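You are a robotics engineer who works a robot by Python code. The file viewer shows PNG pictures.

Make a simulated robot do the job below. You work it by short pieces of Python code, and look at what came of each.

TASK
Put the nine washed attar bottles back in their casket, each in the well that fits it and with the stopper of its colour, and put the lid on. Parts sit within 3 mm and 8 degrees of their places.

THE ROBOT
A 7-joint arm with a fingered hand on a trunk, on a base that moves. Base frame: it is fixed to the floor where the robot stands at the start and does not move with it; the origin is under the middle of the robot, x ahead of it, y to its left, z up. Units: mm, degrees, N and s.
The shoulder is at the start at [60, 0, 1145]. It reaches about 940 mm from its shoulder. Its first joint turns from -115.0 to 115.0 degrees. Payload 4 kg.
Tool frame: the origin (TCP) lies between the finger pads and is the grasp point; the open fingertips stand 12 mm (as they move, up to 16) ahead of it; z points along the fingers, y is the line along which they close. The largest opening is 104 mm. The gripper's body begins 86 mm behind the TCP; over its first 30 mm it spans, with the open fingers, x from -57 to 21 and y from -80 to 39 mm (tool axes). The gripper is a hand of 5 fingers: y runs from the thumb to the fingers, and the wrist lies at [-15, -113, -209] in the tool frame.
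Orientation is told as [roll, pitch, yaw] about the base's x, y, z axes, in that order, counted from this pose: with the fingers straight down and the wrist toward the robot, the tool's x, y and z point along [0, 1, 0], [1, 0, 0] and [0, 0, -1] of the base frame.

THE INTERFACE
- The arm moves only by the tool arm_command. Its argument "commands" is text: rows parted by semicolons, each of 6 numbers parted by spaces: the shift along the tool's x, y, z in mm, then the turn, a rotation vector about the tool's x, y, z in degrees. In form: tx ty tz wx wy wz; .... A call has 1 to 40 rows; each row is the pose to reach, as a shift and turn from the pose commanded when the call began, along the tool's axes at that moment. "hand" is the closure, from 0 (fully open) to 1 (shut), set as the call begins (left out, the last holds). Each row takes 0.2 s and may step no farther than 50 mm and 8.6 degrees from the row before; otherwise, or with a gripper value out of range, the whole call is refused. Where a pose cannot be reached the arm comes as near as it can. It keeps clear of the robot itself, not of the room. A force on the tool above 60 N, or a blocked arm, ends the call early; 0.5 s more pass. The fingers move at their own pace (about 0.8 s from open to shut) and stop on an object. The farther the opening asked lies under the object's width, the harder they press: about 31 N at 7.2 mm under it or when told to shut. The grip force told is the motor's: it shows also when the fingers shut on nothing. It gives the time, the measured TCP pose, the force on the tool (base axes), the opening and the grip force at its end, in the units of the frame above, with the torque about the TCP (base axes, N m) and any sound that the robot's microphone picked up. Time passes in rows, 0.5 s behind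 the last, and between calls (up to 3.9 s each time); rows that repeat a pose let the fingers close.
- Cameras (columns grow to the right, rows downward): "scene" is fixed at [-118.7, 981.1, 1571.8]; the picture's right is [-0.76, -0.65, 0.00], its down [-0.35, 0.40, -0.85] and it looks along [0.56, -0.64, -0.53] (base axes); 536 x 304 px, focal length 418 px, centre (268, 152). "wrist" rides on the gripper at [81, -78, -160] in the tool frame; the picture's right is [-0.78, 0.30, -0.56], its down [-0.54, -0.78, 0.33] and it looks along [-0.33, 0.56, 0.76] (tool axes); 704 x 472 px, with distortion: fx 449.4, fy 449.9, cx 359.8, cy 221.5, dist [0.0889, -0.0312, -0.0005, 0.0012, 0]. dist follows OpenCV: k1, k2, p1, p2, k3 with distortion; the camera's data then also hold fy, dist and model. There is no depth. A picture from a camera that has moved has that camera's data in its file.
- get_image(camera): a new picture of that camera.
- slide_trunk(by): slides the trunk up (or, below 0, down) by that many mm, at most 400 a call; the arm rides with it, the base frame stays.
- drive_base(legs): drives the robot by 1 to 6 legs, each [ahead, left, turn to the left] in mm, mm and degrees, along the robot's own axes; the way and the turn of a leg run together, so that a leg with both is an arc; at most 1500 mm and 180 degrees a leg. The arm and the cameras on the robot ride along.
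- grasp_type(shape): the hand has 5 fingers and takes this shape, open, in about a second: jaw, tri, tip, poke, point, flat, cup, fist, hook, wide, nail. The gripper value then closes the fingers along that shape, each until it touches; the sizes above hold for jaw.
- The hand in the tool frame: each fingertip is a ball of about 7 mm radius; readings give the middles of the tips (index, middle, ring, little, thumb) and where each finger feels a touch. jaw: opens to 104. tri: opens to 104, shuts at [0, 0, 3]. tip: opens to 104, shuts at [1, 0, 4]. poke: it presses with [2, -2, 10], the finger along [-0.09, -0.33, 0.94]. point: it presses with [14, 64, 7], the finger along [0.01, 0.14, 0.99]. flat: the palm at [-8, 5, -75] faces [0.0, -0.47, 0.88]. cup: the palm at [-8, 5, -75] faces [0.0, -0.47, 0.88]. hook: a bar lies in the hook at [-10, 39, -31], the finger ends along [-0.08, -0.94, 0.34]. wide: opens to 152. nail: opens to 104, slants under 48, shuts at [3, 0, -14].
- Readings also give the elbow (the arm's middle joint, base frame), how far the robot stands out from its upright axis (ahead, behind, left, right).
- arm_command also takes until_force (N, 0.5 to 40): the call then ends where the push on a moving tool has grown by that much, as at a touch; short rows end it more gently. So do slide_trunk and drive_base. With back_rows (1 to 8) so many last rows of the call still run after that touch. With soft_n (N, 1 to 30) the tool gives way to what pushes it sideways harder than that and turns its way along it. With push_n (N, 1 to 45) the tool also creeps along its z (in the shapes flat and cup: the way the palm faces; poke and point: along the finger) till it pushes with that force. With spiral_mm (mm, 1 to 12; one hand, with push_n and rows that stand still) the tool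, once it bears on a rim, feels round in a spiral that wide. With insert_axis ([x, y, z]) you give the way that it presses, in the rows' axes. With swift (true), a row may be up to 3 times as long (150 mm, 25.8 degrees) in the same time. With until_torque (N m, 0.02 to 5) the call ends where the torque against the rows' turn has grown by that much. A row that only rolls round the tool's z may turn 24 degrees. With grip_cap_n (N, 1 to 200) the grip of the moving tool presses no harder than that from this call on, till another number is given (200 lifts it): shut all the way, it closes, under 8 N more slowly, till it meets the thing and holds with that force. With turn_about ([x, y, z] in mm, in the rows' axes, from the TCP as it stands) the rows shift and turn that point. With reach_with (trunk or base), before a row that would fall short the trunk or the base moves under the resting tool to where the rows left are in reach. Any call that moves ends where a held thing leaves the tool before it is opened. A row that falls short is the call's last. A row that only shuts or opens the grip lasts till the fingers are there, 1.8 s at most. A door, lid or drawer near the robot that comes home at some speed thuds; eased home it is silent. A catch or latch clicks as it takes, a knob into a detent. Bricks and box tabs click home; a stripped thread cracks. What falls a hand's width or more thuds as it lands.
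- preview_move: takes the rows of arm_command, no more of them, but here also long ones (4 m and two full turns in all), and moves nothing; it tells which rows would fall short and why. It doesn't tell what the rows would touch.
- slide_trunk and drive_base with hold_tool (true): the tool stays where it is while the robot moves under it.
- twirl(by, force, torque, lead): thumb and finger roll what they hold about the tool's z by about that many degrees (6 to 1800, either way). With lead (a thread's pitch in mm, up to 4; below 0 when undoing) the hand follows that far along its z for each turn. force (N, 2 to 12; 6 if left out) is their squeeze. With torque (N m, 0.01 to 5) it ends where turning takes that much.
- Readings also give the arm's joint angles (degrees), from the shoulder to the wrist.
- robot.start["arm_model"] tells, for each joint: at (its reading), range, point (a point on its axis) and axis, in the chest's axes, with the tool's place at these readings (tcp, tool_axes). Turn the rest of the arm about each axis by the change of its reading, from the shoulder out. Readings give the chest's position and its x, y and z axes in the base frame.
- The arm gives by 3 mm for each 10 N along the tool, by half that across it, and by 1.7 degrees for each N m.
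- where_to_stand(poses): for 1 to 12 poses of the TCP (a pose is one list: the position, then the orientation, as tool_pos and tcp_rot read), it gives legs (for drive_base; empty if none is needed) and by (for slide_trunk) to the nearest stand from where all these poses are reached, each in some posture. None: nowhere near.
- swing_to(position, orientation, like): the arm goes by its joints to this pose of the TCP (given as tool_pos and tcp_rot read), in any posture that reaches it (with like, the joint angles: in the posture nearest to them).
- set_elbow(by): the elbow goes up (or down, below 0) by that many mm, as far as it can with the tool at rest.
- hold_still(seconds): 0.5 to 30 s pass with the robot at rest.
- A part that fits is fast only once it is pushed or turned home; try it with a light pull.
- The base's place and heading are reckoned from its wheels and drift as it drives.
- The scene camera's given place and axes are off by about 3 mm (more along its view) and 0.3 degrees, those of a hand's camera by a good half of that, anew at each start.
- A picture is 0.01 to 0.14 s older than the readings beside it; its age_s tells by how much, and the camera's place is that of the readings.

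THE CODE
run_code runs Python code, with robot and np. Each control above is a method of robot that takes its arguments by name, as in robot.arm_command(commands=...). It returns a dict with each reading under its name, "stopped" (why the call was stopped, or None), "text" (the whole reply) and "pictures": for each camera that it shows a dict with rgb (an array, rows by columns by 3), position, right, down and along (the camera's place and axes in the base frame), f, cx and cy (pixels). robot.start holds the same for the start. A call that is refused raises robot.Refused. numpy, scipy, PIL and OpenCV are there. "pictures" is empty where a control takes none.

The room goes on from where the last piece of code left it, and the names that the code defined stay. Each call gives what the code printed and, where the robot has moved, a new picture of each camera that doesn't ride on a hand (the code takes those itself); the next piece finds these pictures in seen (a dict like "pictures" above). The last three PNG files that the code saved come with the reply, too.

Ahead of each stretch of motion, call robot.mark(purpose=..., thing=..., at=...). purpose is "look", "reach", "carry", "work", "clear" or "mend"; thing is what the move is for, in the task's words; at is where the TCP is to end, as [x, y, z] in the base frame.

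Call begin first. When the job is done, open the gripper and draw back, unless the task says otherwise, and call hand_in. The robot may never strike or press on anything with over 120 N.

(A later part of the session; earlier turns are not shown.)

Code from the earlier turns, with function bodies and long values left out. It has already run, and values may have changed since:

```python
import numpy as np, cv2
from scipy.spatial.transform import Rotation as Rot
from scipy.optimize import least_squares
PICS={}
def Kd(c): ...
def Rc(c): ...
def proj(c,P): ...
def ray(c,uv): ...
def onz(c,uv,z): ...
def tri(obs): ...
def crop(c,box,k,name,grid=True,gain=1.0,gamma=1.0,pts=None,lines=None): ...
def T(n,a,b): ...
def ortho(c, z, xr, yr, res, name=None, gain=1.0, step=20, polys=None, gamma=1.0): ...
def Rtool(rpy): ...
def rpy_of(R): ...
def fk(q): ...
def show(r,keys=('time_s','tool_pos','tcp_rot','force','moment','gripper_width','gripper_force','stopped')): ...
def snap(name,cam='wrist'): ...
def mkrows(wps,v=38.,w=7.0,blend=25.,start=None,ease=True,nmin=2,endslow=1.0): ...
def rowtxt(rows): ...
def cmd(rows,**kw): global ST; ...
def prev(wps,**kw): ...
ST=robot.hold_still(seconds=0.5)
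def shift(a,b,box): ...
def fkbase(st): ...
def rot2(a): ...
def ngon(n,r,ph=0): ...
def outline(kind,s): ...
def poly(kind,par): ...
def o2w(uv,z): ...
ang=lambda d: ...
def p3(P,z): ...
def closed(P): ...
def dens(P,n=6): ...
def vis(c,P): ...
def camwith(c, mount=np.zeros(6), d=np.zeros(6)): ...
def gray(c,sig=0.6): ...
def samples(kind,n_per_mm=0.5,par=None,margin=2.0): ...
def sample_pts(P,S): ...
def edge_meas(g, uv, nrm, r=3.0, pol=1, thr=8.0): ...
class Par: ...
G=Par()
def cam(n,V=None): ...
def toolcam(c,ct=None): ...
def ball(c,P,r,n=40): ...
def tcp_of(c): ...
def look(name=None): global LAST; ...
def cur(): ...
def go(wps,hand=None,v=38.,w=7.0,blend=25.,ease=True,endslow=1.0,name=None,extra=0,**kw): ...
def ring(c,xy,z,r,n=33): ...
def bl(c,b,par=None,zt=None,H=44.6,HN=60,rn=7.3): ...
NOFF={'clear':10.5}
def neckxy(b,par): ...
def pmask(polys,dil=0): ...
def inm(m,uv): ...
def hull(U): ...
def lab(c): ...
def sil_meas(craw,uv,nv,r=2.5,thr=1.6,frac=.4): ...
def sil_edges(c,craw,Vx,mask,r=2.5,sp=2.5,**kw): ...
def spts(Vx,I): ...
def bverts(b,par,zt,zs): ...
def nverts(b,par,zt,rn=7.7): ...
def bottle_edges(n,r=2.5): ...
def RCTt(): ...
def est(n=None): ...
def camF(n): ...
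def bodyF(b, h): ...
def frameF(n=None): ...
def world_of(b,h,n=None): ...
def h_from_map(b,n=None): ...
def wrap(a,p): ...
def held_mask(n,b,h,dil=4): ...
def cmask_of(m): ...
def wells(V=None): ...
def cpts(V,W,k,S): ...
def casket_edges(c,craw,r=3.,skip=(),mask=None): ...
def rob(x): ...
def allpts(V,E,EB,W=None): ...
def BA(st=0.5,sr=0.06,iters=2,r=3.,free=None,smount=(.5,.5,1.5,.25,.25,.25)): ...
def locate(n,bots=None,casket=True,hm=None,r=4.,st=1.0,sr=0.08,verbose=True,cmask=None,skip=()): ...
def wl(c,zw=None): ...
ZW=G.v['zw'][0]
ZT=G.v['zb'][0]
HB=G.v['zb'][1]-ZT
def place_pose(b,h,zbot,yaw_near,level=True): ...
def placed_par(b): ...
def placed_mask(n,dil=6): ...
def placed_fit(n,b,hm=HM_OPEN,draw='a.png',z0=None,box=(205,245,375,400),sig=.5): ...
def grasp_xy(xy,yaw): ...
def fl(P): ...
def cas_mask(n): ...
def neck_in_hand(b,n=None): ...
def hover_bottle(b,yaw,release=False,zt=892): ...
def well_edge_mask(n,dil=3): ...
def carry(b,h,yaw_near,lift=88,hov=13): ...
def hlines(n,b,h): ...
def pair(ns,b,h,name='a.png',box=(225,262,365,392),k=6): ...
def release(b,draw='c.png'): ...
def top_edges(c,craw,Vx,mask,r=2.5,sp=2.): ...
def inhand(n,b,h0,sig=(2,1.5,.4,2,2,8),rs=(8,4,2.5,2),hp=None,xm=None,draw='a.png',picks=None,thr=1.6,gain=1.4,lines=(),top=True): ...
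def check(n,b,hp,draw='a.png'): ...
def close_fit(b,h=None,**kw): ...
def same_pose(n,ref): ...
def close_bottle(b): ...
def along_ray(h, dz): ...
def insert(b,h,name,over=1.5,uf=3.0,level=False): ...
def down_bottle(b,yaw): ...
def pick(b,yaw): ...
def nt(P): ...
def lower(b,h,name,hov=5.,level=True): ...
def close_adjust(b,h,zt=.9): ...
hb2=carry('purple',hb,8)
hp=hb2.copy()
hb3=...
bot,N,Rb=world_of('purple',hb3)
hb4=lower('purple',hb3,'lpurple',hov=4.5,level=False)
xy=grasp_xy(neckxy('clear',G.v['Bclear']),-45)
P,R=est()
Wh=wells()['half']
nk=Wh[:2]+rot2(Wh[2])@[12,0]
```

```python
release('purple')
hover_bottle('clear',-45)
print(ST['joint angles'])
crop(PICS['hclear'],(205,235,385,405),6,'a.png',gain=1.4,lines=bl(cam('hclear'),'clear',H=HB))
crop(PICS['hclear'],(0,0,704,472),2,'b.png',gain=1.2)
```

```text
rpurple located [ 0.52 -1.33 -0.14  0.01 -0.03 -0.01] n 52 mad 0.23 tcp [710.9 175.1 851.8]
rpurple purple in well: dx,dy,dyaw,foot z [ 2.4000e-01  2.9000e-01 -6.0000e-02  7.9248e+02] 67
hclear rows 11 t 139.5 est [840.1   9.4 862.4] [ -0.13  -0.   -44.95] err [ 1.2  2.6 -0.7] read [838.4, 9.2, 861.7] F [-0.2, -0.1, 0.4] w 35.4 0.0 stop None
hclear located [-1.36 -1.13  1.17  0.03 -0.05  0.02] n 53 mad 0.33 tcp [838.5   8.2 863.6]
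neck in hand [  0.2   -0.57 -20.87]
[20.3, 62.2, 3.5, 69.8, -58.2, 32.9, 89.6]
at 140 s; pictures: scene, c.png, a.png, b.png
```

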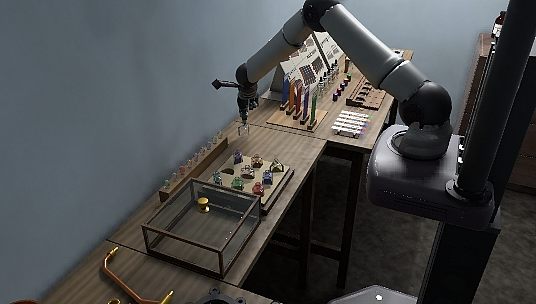

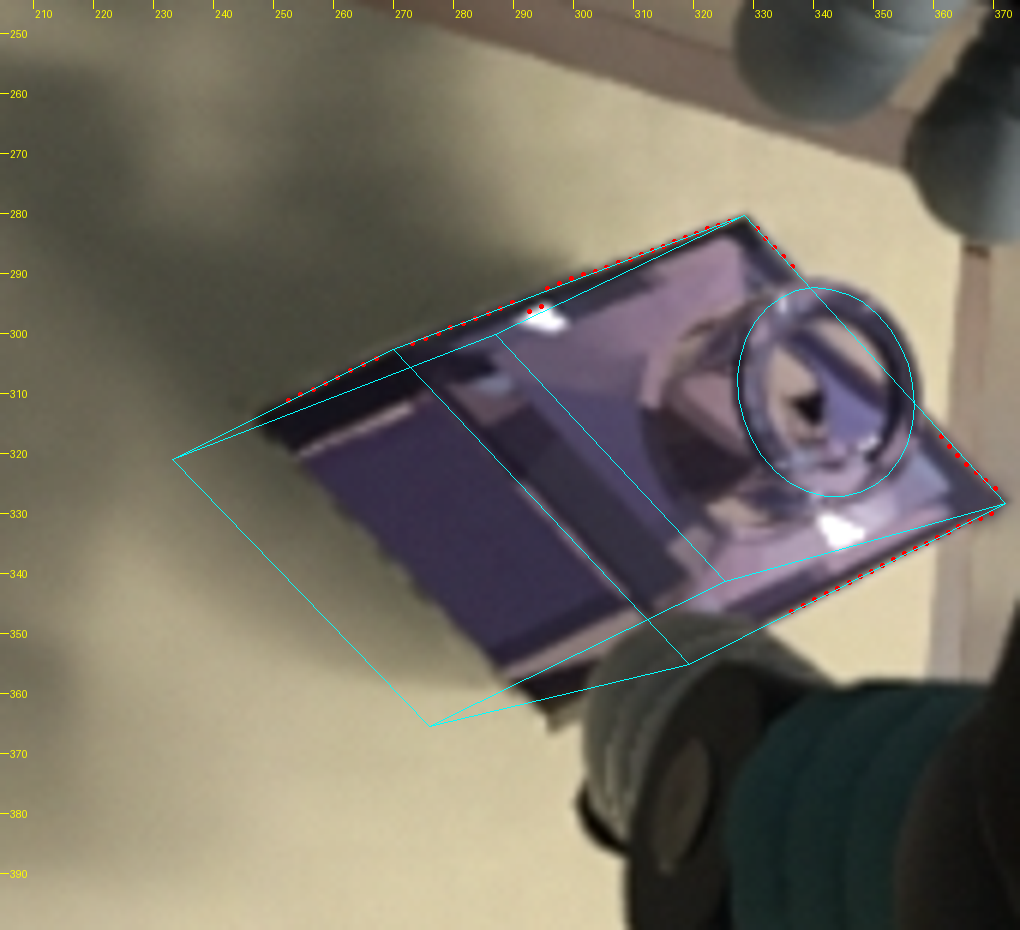

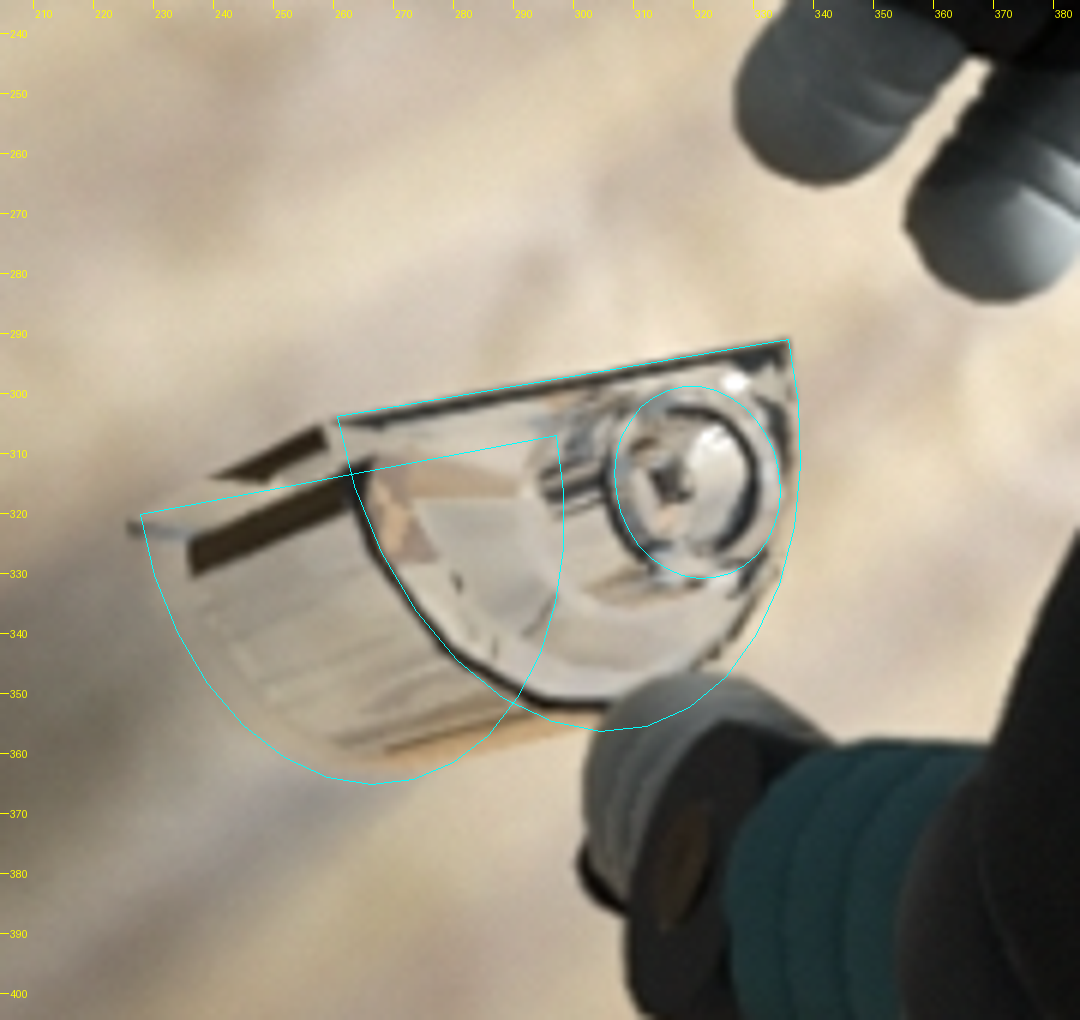

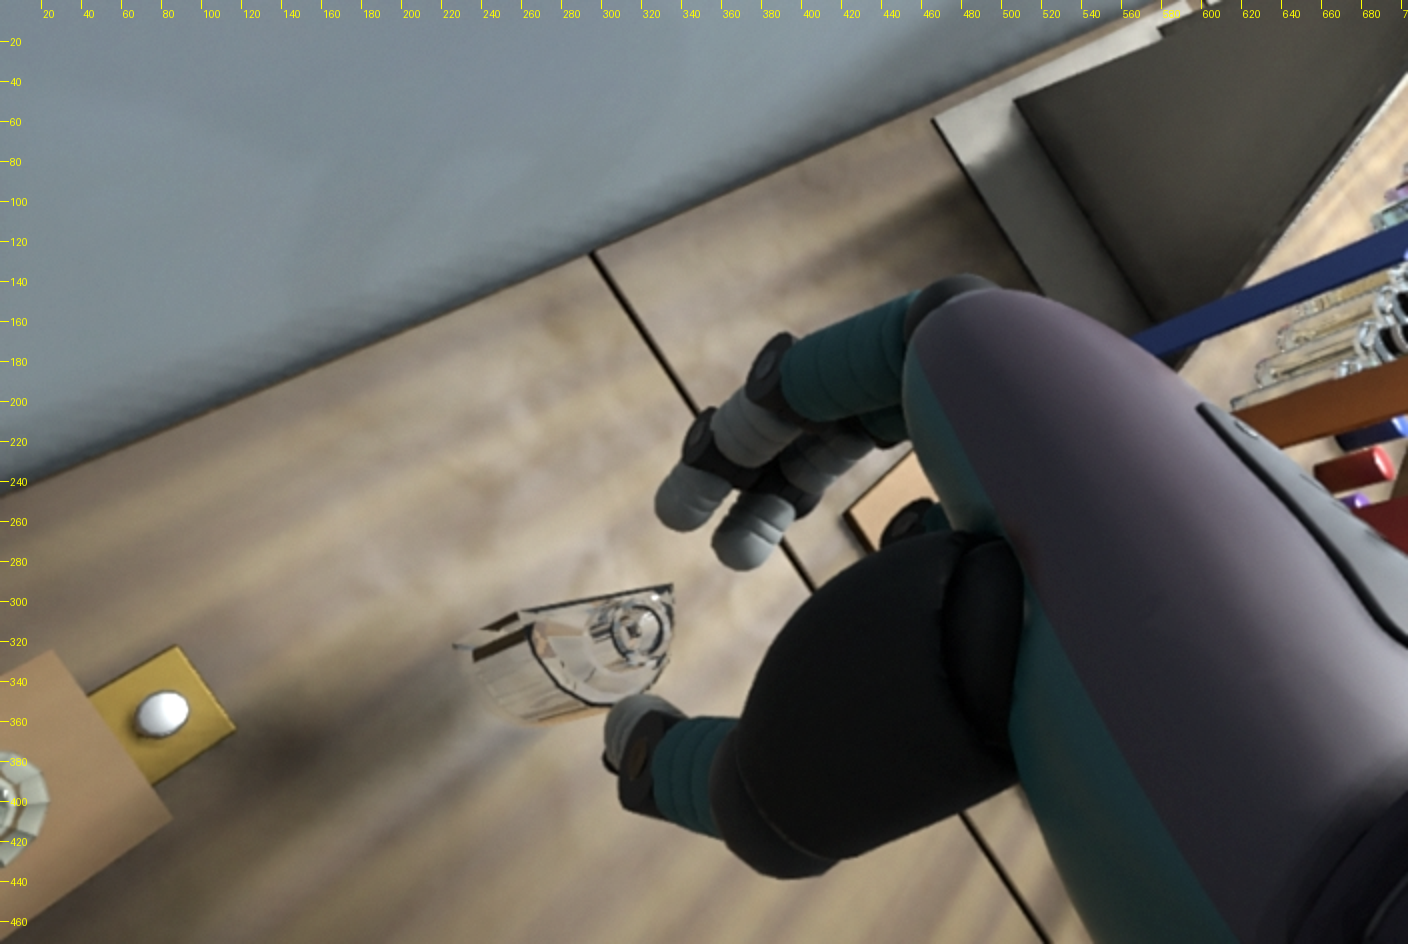

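```python
crop(PICS['hclear'],(215,280,350,372),11,'a.png',gain=1.0,gamma=1.3)
crop(PICS['hclear'],(0,300,130,440),8,'b.png',gain=1.2)
ortho(cam('opurple'),ZW+.5,(660,715),(215,265),0.06,'c.png',gain=1.2,step=10,polys=[closed(poly('half',wells()['half']))])
```

```text
at 140 s; pictures: a.png, b.png, c.png
```

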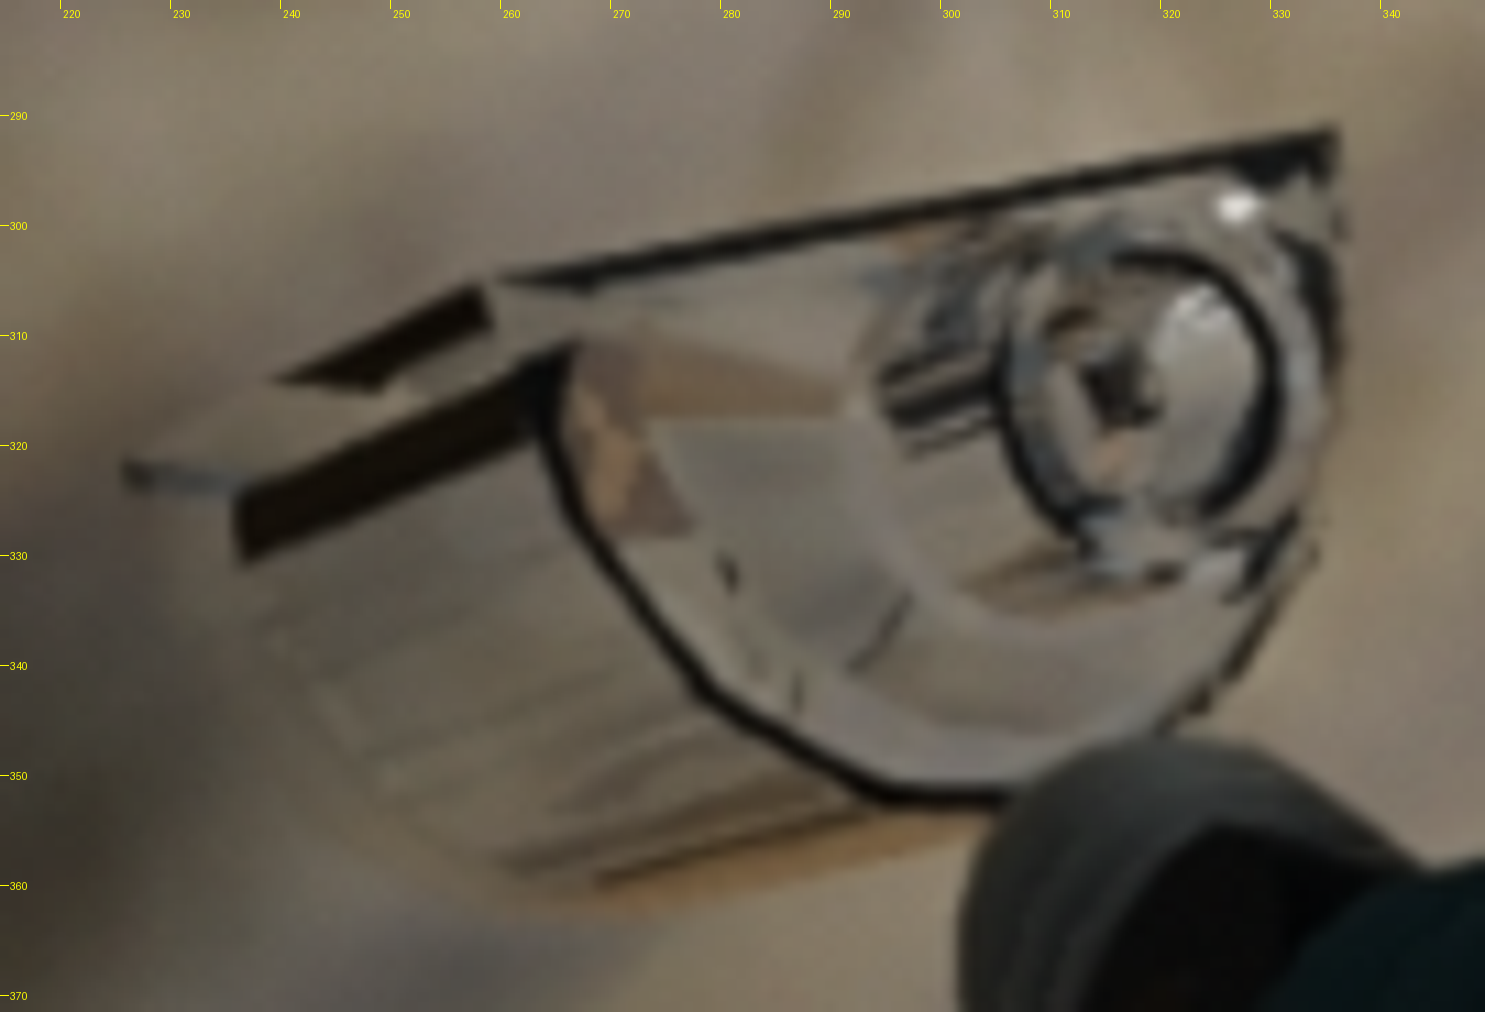

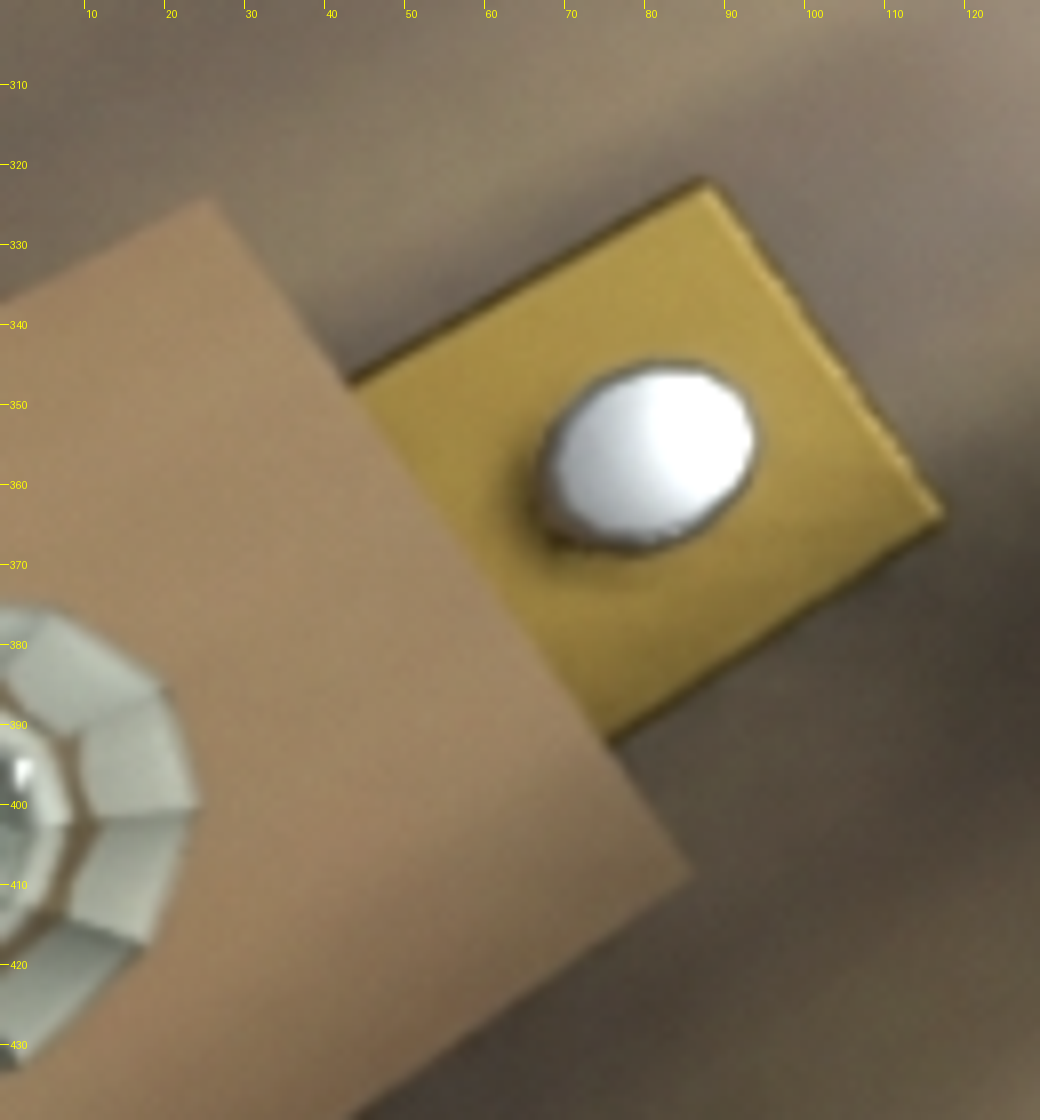

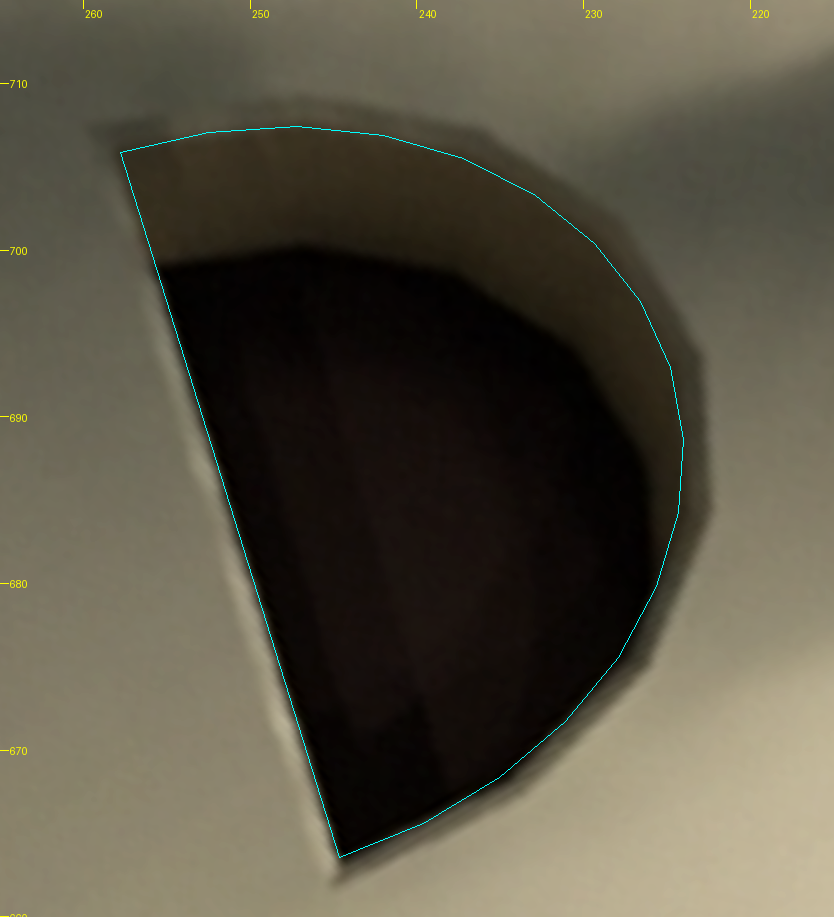

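```python
_outline=outline
def outline(kind,s):
    if kind=='half':
        a,b=s; t=np.linspace(-np.pi/2,np.pi/2,9); return np.c_[b*np.cos(t),a*np.sin(t)]
    return _outline(kind,s)
G.v['Shalf']=np.array([22.3,28.05])
top=np.array([(258.3,304.7),(265.3,326.5),(277.5,343.3),(294,353.3),(326.8,342),(336.8,311.5),(336.3,290.7)]); botp=np.array([(225,321.3)])
par=G.v['Bclear'].copy(); par[4]=27
U=proj(cam('hclear'),p3(poly('half',par),ZT+HB)); idx=[int(np.argmin(np.linalg.norm(U-q,axis=1))) for q in top]; print(idx)
def f(x,det=False):
    p_,d=x[:5],x[5:11]; c=camwith(PICS['hclear'],G.v['mount'],d); P=poly('half',p_); R=[]
    R.append((proj(c,p3(P[idx],ZT+HB))-top).ravel()/.6); R.append((proj(c,p3(P[[idx[0]]],ZT))-botp).ravel()/.6)
    R.append((proj(cam('w3'),p3(P[[idx[0],idx[-1]]],ZT+HB))-[(327.5,75),(353.8,113.3)]).ravel()/.6)
    R.append((proj(cam('h1'),p3(P[[idx[-1]]],ZT+HB))-[(393.3,44.5)]).ravel()/.6)
    nk=p_[:2]+rot2(p_[2])@[x[11],0]
    R.append((proj(c,[*nk,ZT+60.3])[0]-[320.3,315])/.6)
    R.append((proj(c,G.v['Pscr2'])[0]-[80.5,356.5])/2)
    R.append(d/np.array([1,1,.8,.08,.08,.08]))
    return R if det else np.concatenate(R)
s=least_squares(f,np.r_[par,np.zeros(6),11.5]); print(s.x.round(2)); print([np.round(r,1) for r in f(s.x,True)])
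G.v['Bclear']=s.x[:5].copy(); G.v['dhclear']=s.x[5:11].copy(); NOFF['clear']=float(s.x[11])
crop(PICS['hclear'],(205,255,365,385),7,'a.png',gain=1.2,lines=bl(cam('hclear'),'clear',H=HB))
print(neck_in_hand('clear'))
```

```text
[0, 1, 2, 3, 5, 7, 8]
[ 8.4897e+02  6.4600e+00  1.7257e+02  2.1700e+01  2.6290e+01 -1.8900e+00
 -2.0800e+00 -1.2000e-01  4.0000e-02 -6.0000e-02  1.0000e-02  1.1380e+01]
[array([-0.5,  0.8,  0.3, -0.1,  1.6, -0.5,  1. , -2.1, -3.6,  3.3,  1.6,
       -1.4, -0.7,  0.3]), array([0.3, 0.3]), array([-0.7, -2.4,  0.9, -0.6]), array([0.6, 1.1]), array([ 0.3, -0.1]), array([ 0.6, -0.3]), array([-1.9, -2.1, -0.1,  0.4, -0.7,  0.1])]
[ -0.7    0.33 -19.59]
at 140 s; pictures: a.png
```

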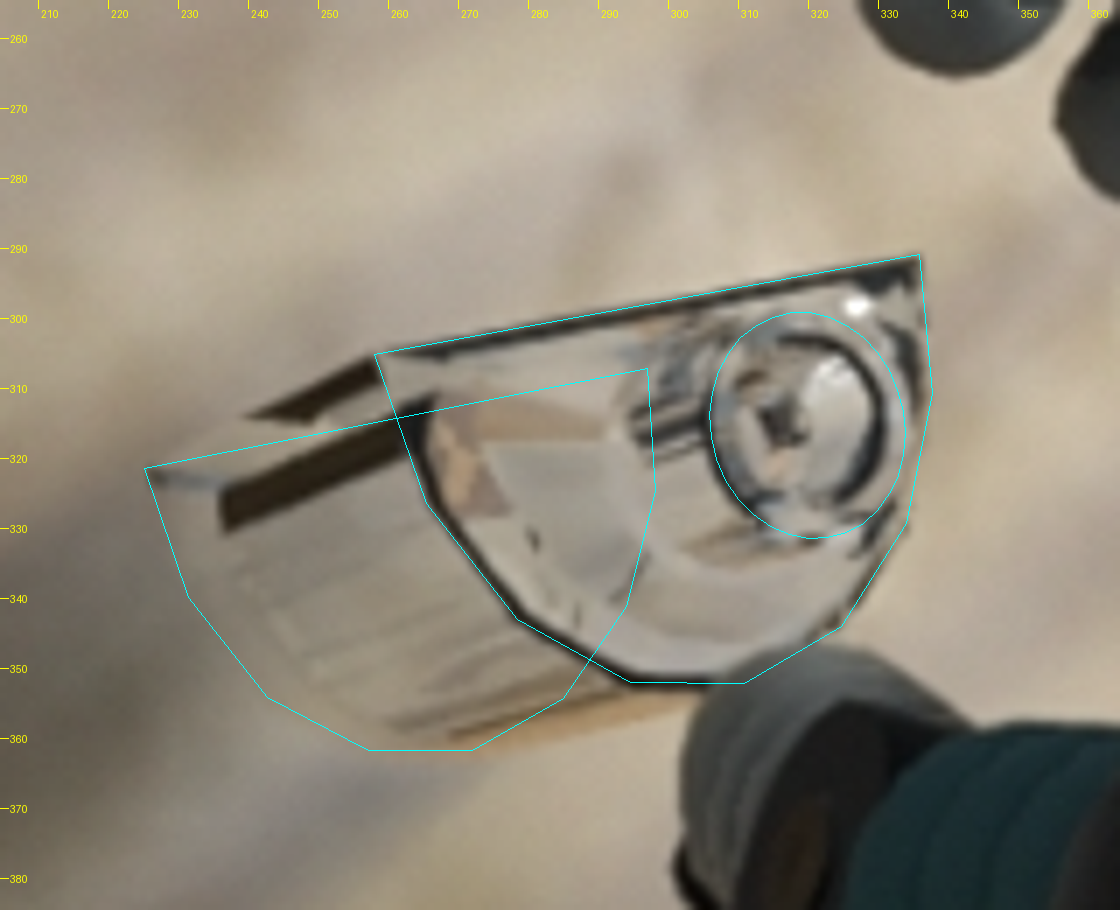

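```python
s=least_squares(f,s.x,loss='cauchy'); print(s.x.round(2))
G.v['Bclear']=s.x[:5].copy(); G.v['dhclear']=s.x[5:11].copy(); NOFF['clear']=float(s.x[11]); print(neck_in_hand('clear'))
xy=grasp_xy(neckxy('clear',G.v['Bclear']),-45)
go([([*xy,ZT+59.3],-45)],name='gclear',v=14)
G.v['dgclear']=np.r_[-1.2,-1.2,0,0,0,0]
locate('gclear',['clear'],casket=False,st=1.5)
h=neck_in_hand('clear'); print(h)
crop(PICS['gclear'],(215,245,385,385),7,'a.png',gain=1.2,lines=bl(cam('gclear'),'clear',H=HB))
```

```text
[ 8.4897e+02  6.4400e+00  1.7207e+02  2.1480e+01  2.6720e+01 -2.0900e+00
 -2.4800e+00 -2.7000e-01  1.0000e-02 -1.0000e-02 -0.0000e+00  1.1390e+01]
[ -0.95   0.64 -19.38]
gclear rows 4 t 140.9 est [839.3   9.9 842.9] [-1.400e-01 -4.000e-02 -4.495e+01] err [1.  2.7 0.8] read [838.6, 7.5, 843.8] F [-0.1, 0.8, 0.7] w 35.4 0.0 stop None
gclear located [-0.34 -1.88 -0.35 -0.01 -0.02 -0.01] n 58 mad 0.32 tcp [839.    8.  842.5]
[-0.92 -0.9   0.22]
at 141 s; pictures: scene, a.png
```

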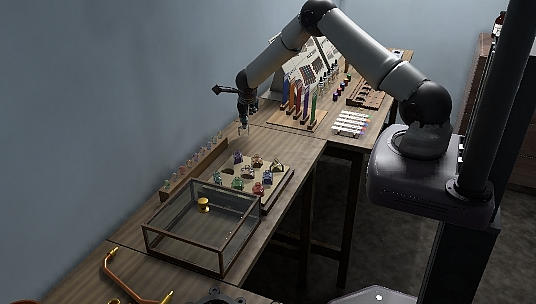

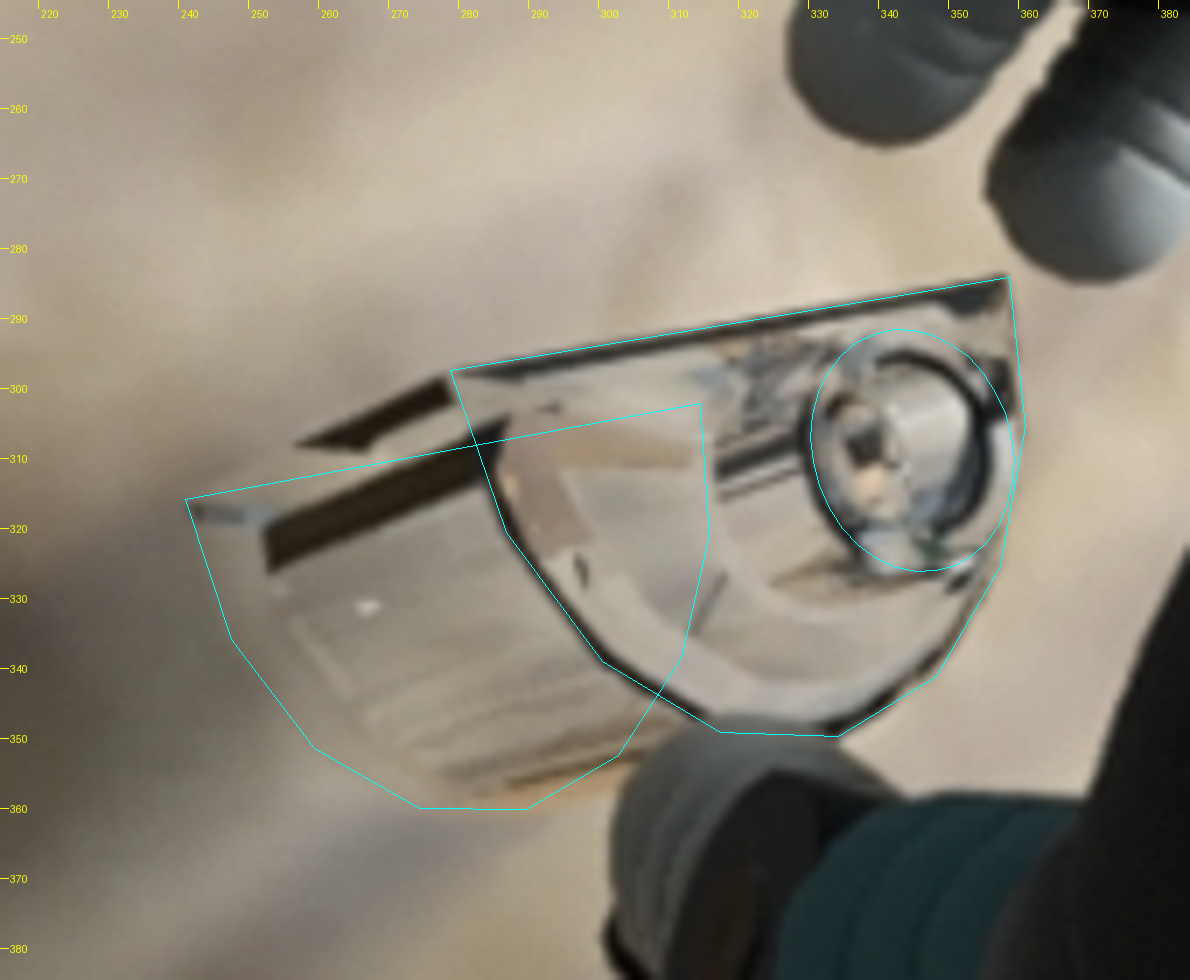

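```python
hb=close_bottle('clear')
```

```text
w 8.8 5.8 [[5.6, 5.4, 4.3], [-4.7, 5.5, 3.6], None, None, [0.7, -6.6, 3.4]]
cclear clear in hand [-9.2000e-01 -3.0000e-02  3.4000e-01  1.8000e-01 -5.0000e-02  2.0655e+02] n 71 mad 0.26
at 143 s; pictures: scene, b.png
```

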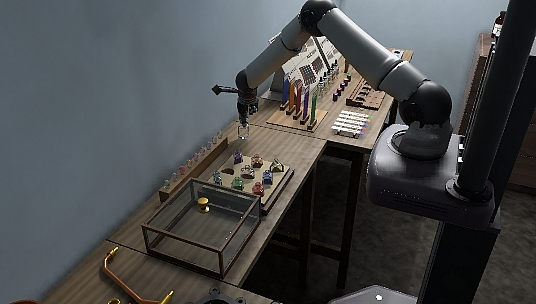

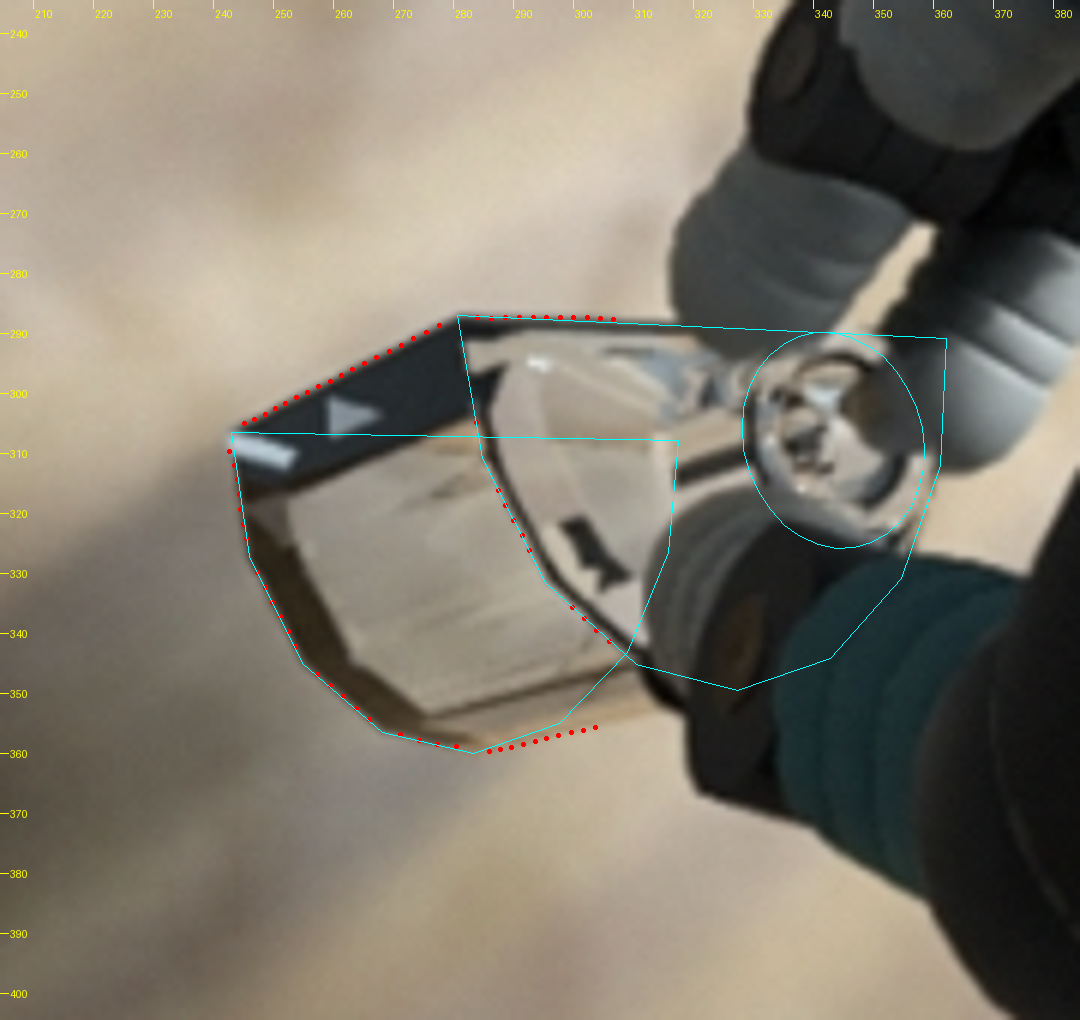

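```python
hb2=carry('clear',hb,80,hov=15); print(ST['joint angles'],ST['elbow'])
crop(PICS['oclear'],(0,0,500,472),3,'b.png',lines=wl(cam('oclear')),gain=1.2)
```

```text
oclear rows 25 t 148.2 est [688.8 238.8 889.1] [ 0.22 -0.23 80.51] err [ 0.3 -1.9 -0.3] read [688.0, 241.6, 890.3] F [0.0, 0.5, -0.3] w 8.8 7.5 stop None
oclear located [-0.2   2.23  0.43 -0.06 -0.01 -0.02] n 38 mad 0.13 tcp [688.5 241.2 889.6]
oclear clear in hand [-1.6900e+00 -3.4000e-01  3.3000e-01 -1.7000e-01  1.0600e+00  2.0678e+02] n 53 mad 0.26
as gripped foot-well [0.  0.4] foot z 830.0 tilt [-0.2  0.5] dyaw -0.2
as seen foot-well [ 0.3  -1.62] foot z 829.8 tilt [-0.4 -0.7] dyaw 0.0
[54.4, 83.0, 74.6, 86.2, -54.5, 46.1, -46.8] [455.0, -124.5, 1189.2]
at 148 s; pictures: scene, a.png, b.png
```

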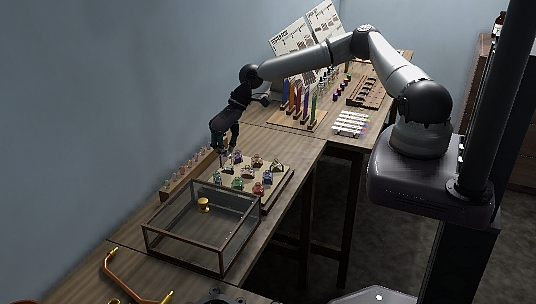

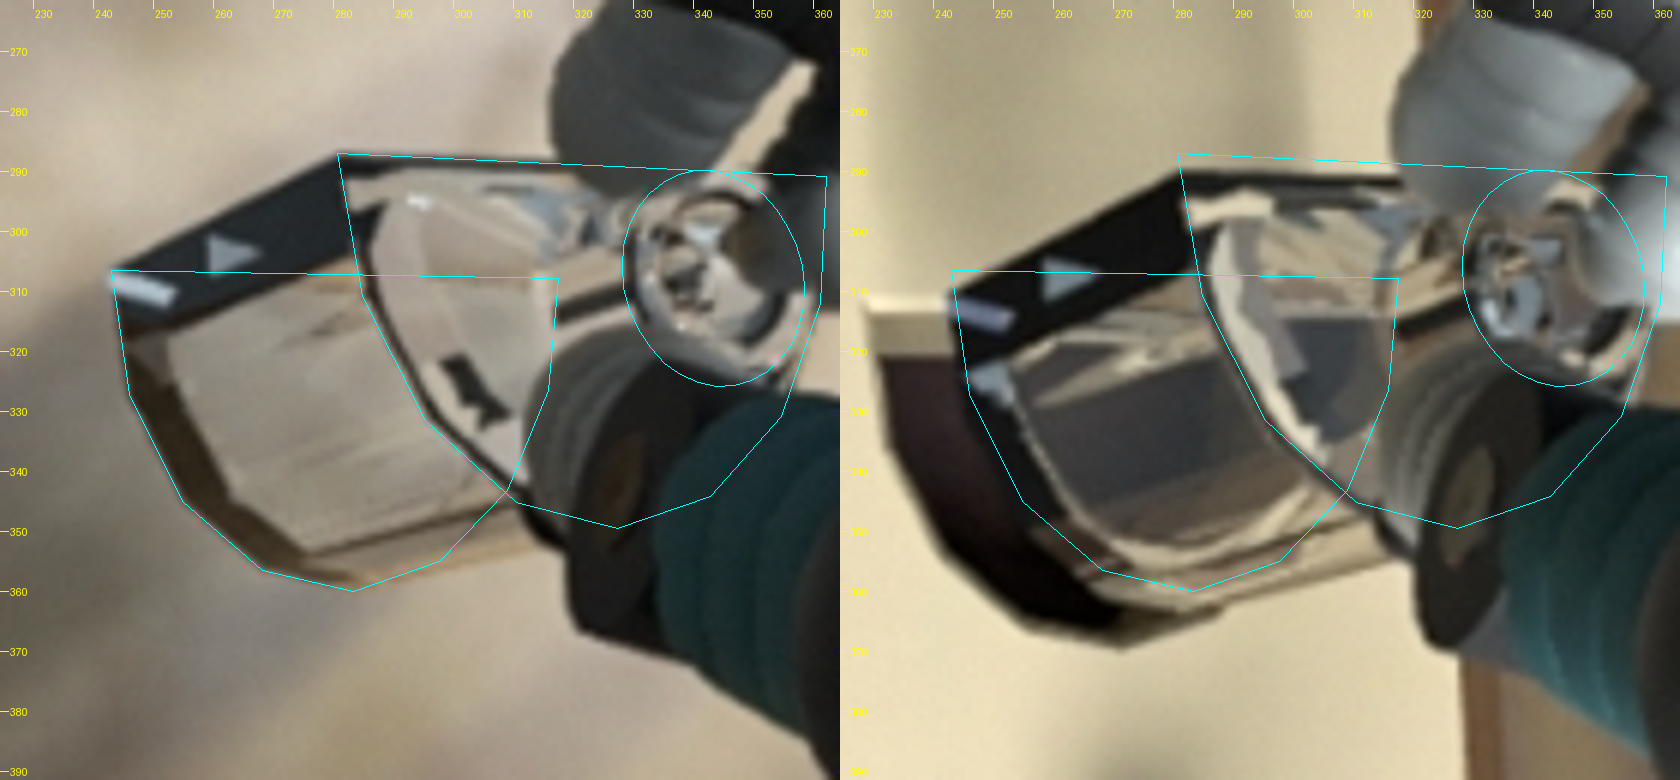

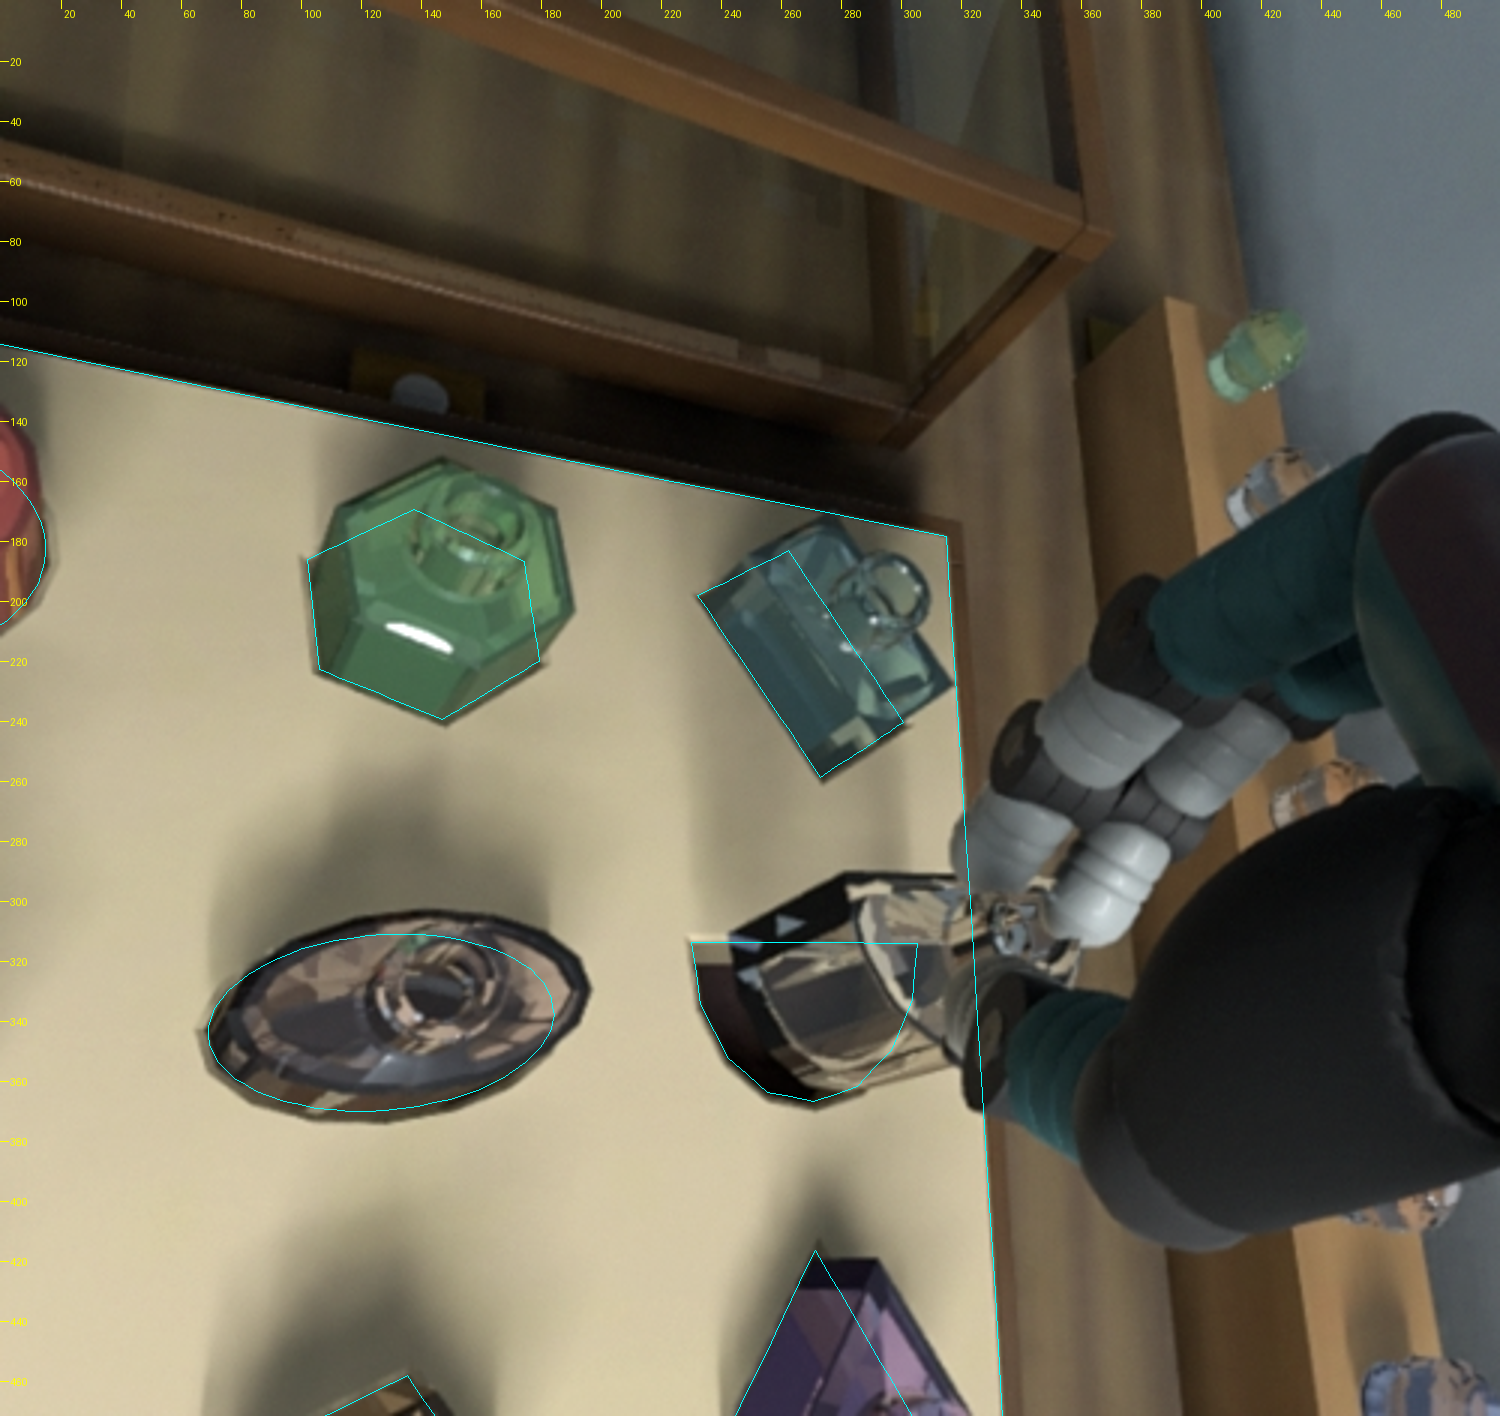

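```python
hp=along_ray(hb2,.2)
hb3=inhand('oclear','clear',hp,hp=hp,rs=(2,1.5),sig=(1,1,.2,2,2,3),draw='b.png',xm=well_edge_mask('oclear',2),picks=[(280.3,289.7),(242,310.3)],lines=[proj(cam('oclear'),p3(closed(poly('half',wells()['half'])),ZW))])
bot,N,Rb=world_of('clear',hb3); print(bot-[*wells()['half'][:2],ZW+1],Rot.from_matrix(Rb).as_euler('xyz',degrees=True))
hb4=lower('clear',hb3,'lclear',hov=4.5,level=False)
```

```text
oclear clear in hand [-1.8700e+00 -3.4000e-01  5.4000e-01 -2.0000e-02  9.9000e-01  2.0659e+02] n 56 mad 0.21
[ 0.16081436 -1.69419158 15.27897625] [ -0.51046366  -0.53166138 -72.88287301]
lclear rows 5 t 149.5 est [689.7 240.9 880.3] [-0.11  0.12 81.01] err [ 1.3 -1.9  1.4] read [689.5, 243.2, 880.6] F [-0.3, -0.2, -0.7] w 8.8 7.8 stop None
lclear located [-0.85  1.74  0.17 -0.05  0.01 -0.02] n 35 mad 0.11 tcp [688.8 242.8 880.5]
lclear clear in hand [-1.8100e+00 -3.8000e-01  5.5000e-01 -1.4000e-01  1.0700e+00  2.0675e+02] n 42 mad 0.27
as before foot-well [ 0.56 -0.58] foot z 820.8 tilt [-0.4 -1. ] dyaw 0.3
as seen foot-well [ 0.68 -0.64] foot z 820.8 tilt [-0.3 -1.1] dyaw 0.5
at 150 s; pictures: scene, b.png, a.png
```

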